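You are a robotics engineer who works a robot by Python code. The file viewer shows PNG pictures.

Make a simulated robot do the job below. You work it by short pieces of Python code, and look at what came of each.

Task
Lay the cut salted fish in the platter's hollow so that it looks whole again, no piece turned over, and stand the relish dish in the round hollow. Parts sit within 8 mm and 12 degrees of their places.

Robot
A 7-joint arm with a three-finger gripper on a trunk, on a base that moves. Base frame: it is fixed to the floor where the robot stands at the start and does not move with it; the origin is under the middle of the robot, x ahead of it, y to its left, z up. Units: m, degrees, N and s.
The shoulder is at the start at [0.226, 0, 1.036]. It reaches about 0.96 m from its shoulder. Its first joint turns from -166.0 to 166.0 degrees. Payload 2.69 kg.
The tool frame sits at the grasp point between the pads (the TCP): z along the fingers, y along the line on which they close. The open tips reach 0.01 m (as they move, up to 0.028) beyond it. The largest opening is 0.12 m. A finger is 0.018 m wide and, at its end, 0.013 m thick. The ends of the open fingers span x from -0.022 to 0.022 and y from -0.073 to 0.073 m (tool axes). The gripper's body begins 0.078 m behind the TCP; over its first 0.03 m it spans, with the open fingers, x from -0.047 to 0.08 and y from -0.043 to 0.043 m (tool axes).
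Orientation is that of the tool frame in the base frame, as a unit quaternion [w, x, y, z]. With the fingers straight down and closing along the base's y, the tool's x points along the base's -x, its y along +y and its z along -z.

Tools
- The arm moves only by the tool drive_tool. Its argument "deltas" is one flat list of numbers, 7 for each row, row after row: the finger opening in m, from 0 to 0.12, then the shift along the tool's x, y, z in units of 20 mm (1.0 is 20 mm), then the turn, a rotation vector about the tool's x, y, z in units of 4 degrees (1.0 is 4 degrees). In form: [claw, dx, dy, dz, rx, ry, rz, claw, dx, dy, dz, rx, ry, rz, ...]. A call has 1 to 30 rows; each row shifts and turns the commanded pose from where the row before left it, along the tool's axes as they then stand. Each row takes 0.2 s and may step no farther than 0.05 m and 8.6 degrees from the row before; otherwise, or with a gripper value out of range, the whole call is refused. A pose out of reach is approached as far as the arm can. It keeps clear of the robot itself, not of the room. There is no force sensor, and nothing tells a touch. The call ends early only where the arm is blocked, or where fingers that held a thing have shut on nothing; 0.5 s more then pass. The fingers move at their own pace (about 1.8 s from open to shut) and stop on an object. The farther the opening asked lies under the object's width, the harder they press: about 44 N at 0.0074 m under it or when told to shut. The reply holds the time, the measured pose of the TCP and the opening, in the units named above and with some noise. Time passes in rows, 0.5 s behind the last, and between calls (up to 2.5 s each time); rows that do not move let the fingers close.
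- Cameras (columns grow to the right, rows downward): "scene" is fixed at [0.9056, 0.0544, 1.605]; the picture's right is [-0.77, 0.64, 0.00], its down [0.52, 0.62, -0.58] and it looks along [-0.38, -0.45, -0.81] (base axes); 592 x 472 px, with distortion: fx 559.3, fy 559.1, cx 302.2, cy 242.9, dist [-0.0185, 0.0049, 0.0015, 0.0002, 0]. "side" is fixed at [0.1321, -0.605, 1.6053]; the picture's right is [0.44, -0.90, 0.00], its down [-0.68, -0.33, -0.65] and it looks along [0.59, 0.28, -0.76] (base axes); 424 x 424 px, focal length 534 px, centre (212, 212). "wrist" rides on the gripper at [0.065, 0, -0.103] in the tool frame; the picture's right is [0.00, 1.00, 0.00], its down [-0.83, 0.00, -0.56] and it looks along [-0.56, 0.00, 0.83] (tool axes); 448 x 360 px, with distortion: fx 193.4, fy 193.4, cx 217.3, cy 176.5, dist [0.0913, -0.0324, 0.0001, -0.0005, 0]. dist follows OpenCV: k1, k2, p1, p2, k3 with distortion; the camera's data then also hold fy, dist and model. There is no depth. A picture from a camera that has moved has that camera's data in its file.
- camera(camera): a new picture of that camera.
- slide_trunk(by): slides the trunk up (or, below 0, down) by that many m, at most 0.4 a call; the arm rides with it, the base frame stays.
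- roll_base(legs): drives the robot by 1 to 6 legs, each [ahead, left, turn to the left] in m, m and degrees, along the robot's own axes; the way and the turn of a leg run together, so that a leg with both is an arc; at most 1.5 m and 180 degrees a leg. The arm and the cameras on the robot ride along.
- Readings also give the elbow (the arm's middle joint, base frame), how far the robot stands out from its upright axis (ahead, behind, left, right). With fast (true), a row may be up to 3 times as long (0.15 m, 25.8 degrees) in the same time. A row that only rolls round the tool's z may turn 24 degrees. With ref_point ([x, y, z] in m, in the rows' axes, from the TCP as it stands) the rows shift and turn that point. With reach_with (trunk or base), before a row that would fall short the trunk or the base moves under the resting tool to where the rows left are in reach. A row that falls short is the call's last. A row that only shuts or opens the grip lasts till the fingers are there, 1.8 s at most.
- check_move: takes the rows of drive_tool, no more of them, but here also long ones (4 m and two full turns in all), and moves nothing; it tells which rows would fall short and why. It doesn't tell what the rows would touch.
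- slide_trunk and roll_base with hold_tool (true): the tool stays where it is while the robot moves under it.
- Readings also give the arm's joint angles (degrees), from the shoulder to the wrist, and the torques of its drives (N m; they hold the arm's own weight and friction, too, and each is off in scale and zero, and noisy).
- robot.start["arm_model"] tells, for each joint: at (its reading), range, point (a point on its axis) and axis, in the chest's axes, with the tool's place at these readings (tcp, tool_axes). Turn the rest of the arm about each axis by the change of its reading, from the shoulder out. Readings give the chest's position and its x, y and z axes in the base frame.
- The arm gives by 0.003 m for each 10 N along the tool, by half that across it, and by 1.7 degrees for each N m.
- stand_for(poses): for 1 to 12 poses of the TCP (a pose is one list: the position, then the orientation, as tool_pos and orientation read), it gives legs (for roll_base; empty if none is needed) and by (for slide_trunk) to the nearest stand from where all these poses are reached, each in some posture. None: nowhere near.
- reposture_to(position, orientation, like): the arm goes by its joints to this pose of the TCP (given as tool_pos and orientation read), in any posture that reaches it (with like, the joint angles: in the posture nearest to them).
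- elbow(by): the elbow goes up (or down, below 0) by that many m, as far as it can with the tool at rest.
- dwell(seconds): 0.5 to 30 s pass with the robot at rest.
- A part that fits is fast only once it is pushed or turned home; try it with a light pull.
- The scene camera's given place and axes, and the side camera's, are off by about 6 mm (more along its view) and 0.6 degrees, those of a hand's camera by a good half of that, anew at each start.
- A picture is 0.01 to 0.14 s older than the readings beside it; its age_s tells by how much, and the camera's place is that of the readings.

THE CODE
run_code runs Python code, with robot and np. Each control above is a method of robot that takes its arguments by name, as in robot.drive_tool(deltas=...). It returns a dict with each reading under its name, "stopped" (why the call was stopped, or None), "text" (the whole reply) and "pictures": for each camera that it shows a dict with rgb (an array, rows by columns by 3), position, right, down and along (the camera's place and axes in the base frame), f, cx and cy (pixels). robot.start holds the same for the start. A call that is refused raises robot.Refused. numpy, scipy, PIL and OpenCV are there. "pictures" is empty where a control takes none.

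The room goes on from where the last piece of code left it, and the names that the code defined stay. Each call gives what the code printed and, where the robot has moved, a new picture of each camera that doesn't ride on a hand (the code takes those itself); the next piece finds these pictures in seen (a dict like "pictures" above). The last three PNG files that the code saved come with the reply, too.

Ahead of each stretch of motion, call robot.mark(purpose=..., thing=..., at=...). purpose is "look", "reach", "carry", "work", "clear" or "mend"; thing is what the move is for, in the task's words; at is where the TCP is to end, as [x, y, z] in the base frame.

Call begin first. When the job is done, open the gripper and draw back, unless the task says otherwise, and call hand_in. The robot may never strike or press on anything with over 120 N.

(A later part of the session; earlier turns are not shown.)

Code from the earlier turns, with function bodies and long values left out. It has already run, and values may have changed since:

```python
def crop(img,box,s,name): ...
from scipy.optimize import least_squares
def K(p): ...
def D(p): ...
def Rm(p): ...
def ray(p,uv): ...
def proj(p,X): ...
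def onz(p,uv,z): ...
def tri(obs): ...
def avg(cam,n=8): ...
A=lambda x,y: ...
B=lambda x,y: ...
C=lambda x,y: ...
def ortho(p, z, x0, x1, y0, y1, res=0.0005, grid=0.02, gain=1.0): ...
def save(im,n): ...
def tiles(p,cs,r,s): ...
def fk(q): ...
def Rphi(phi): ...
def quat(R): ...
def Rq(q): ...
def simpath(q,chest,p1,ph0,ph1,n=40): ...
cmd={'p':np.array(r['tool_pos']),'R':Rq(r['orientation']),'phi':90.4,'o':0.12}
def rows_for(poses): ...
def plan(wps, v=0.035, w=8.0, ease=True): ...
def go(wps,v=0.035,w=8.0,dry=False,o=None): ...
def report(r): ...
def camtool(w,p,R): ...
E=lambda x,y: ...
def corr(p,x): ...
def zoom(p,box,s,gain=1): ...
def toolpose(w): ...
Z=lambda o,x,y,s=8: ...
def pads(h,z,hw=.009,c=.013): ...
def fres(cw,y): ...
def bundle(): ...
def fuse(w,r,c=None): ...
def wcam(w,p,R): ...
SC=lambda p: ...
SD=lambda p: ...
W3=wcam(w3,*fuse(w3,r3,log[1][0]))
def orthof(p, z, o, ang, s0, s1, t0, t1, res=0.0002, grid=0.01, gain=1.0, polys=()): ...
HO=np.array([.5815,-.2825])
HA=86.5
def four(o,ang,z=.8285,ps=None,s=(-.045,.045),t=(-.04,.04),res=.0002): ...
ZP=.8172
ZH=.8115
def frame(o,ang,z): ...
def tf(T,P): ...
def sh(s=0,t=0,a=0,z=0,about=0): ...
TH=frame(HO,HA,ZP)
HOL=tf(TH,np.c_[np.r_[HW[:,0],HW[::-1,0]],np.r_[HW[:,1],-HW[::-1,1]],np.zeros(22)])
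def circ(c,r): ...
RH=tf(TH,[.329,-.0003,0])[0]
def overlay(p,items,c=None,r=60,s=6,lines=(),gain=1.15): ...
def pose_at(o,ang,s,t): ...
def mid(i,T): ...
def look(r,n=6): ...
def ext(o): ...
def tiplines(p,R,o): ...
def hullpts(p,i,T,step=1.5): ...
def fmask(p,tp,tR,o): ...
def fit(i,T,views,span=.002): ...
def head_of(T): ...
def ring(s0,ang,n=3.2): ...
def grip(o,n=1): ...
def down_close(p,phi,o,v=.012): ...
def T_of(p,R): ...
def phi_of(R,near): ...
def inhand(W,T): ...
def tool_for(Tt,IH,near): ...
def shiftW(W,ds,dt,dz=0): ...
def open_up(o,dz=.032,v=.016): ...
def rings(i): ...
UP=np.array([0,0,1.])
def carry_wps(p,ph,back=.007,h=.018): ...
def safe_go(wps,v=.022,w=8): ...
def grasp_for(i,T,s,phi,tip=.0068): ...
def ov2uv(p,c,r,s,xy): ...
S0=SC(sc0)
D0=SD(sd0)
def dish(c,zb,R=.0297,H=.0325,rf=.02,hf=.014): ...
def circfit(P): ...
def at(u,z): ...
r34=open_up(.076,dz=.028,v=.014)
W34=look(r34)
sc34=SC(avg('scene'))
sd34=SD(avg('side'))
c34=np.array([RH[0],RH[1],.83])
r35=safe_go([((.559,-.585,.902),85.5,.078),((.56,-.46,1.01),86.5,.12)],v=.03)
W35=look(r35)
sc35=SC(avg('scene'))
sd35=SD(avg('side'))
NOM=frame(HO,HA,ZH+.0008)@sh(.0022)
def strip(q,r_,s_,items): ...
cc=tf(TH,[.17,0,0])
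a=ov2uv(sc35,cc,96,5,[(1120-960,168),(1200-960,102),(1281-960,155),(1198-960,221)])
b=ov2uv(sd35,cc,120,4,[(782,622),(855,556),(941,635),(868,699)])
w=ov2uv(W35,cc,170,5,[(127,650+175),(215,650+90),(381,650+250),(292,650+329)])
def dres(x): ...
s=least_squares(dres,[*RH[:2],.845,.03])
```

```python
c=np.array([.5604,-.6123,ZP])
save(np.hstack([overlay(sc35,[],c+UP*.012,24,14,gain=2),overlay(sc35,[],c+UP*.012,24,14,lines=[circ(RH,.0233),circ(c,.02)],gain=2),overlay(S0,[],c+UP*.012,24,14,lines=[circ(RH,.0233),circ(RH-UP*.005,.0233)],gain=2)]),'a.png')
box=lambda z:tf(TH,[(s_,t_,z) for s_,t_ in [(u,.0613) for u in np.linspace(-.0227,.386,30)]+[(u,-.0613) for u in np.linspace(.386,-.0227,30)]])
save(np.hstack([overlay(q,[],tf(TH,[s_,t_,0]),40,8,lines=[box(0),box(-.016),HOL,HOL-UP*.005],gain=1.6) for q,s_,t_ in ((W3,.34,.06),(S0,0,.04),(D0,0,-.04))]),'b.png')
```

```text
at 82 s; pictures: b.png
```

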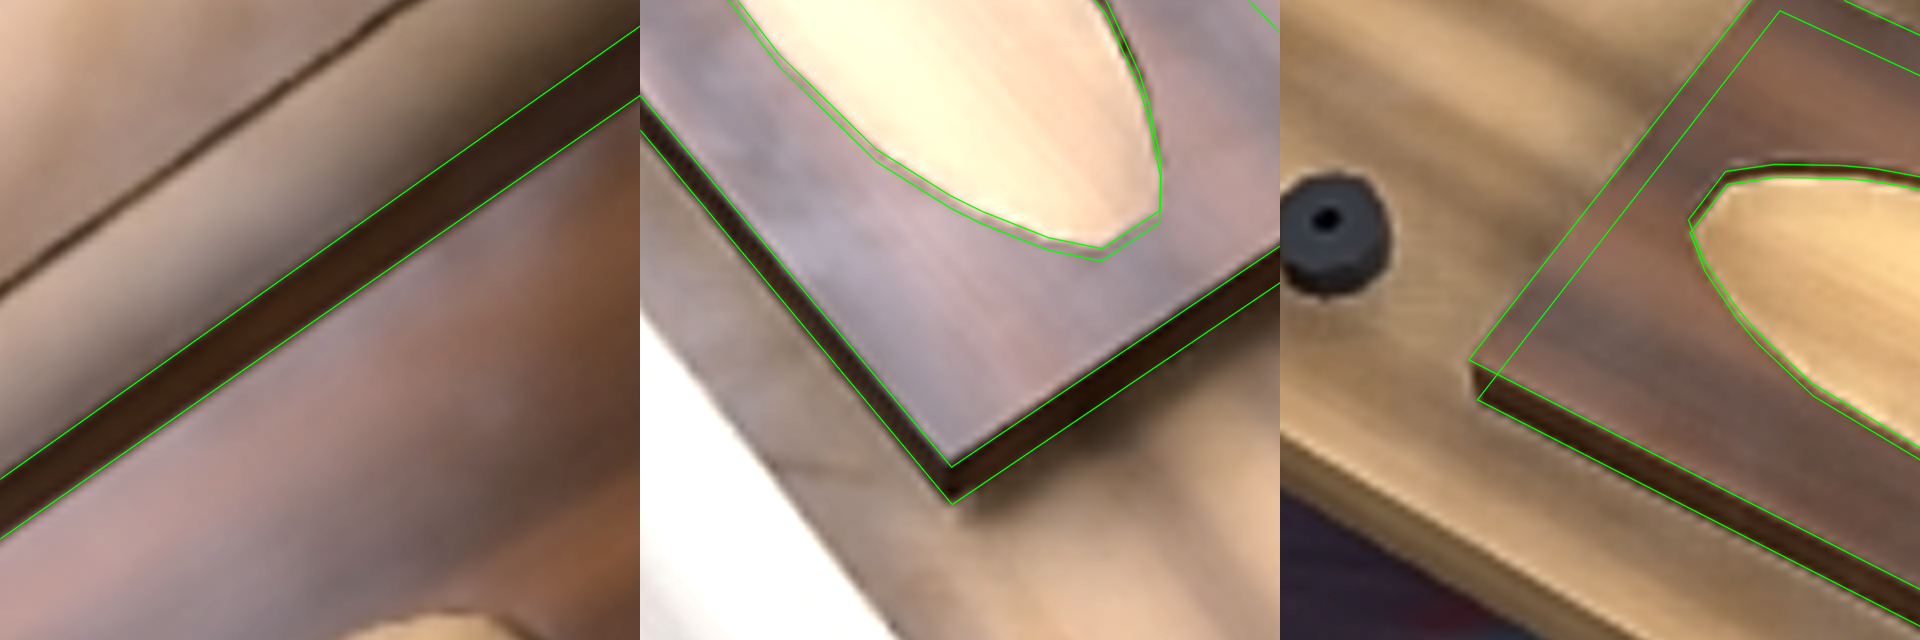

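View /workdir/runs/start0/a.png

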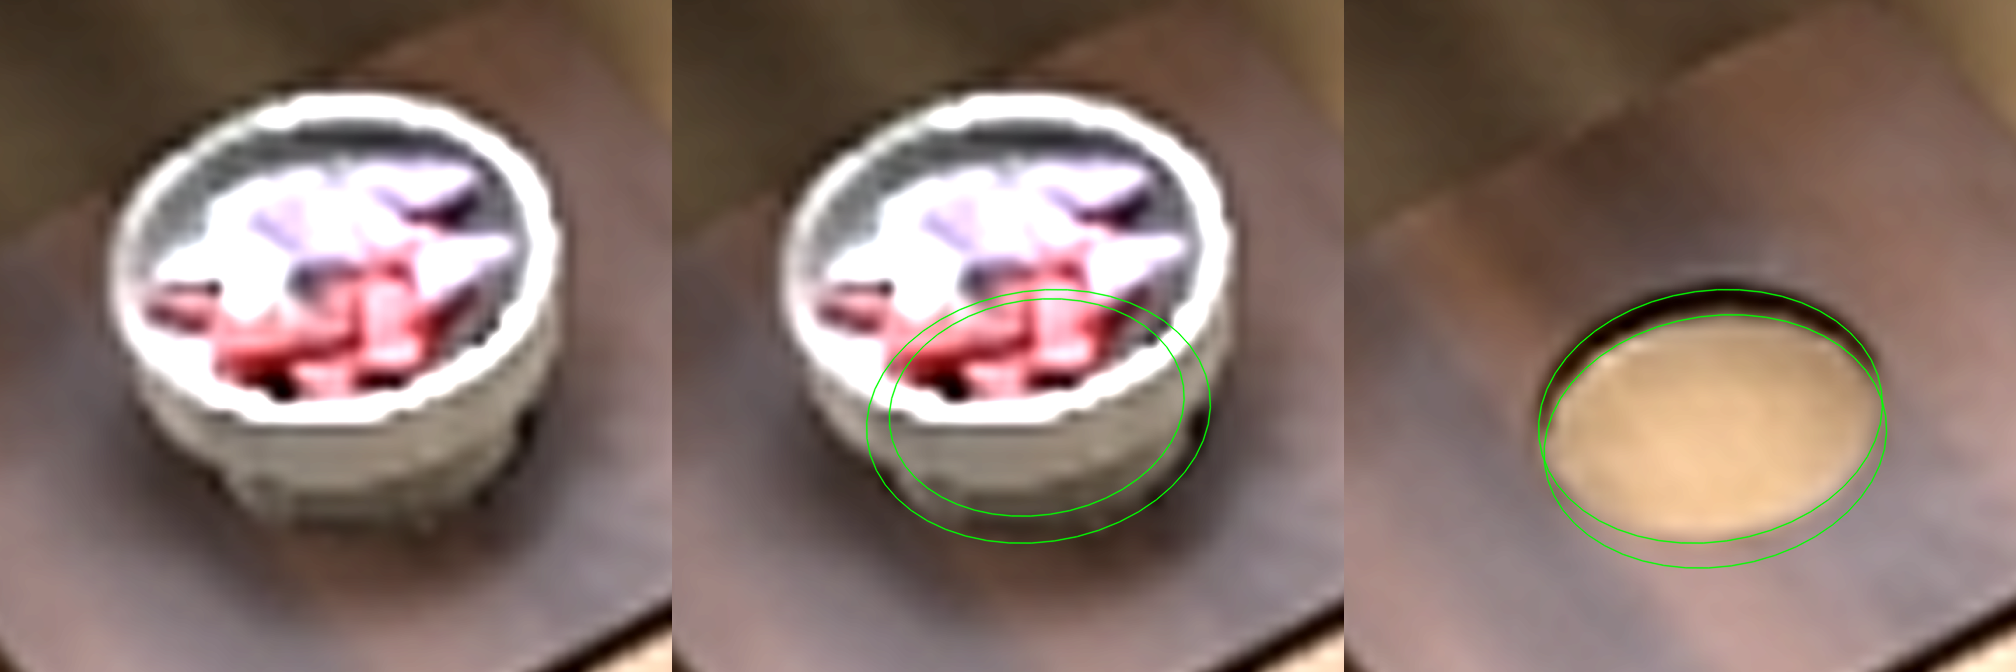

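Request:
hand_in()

```text
Handed in.
```

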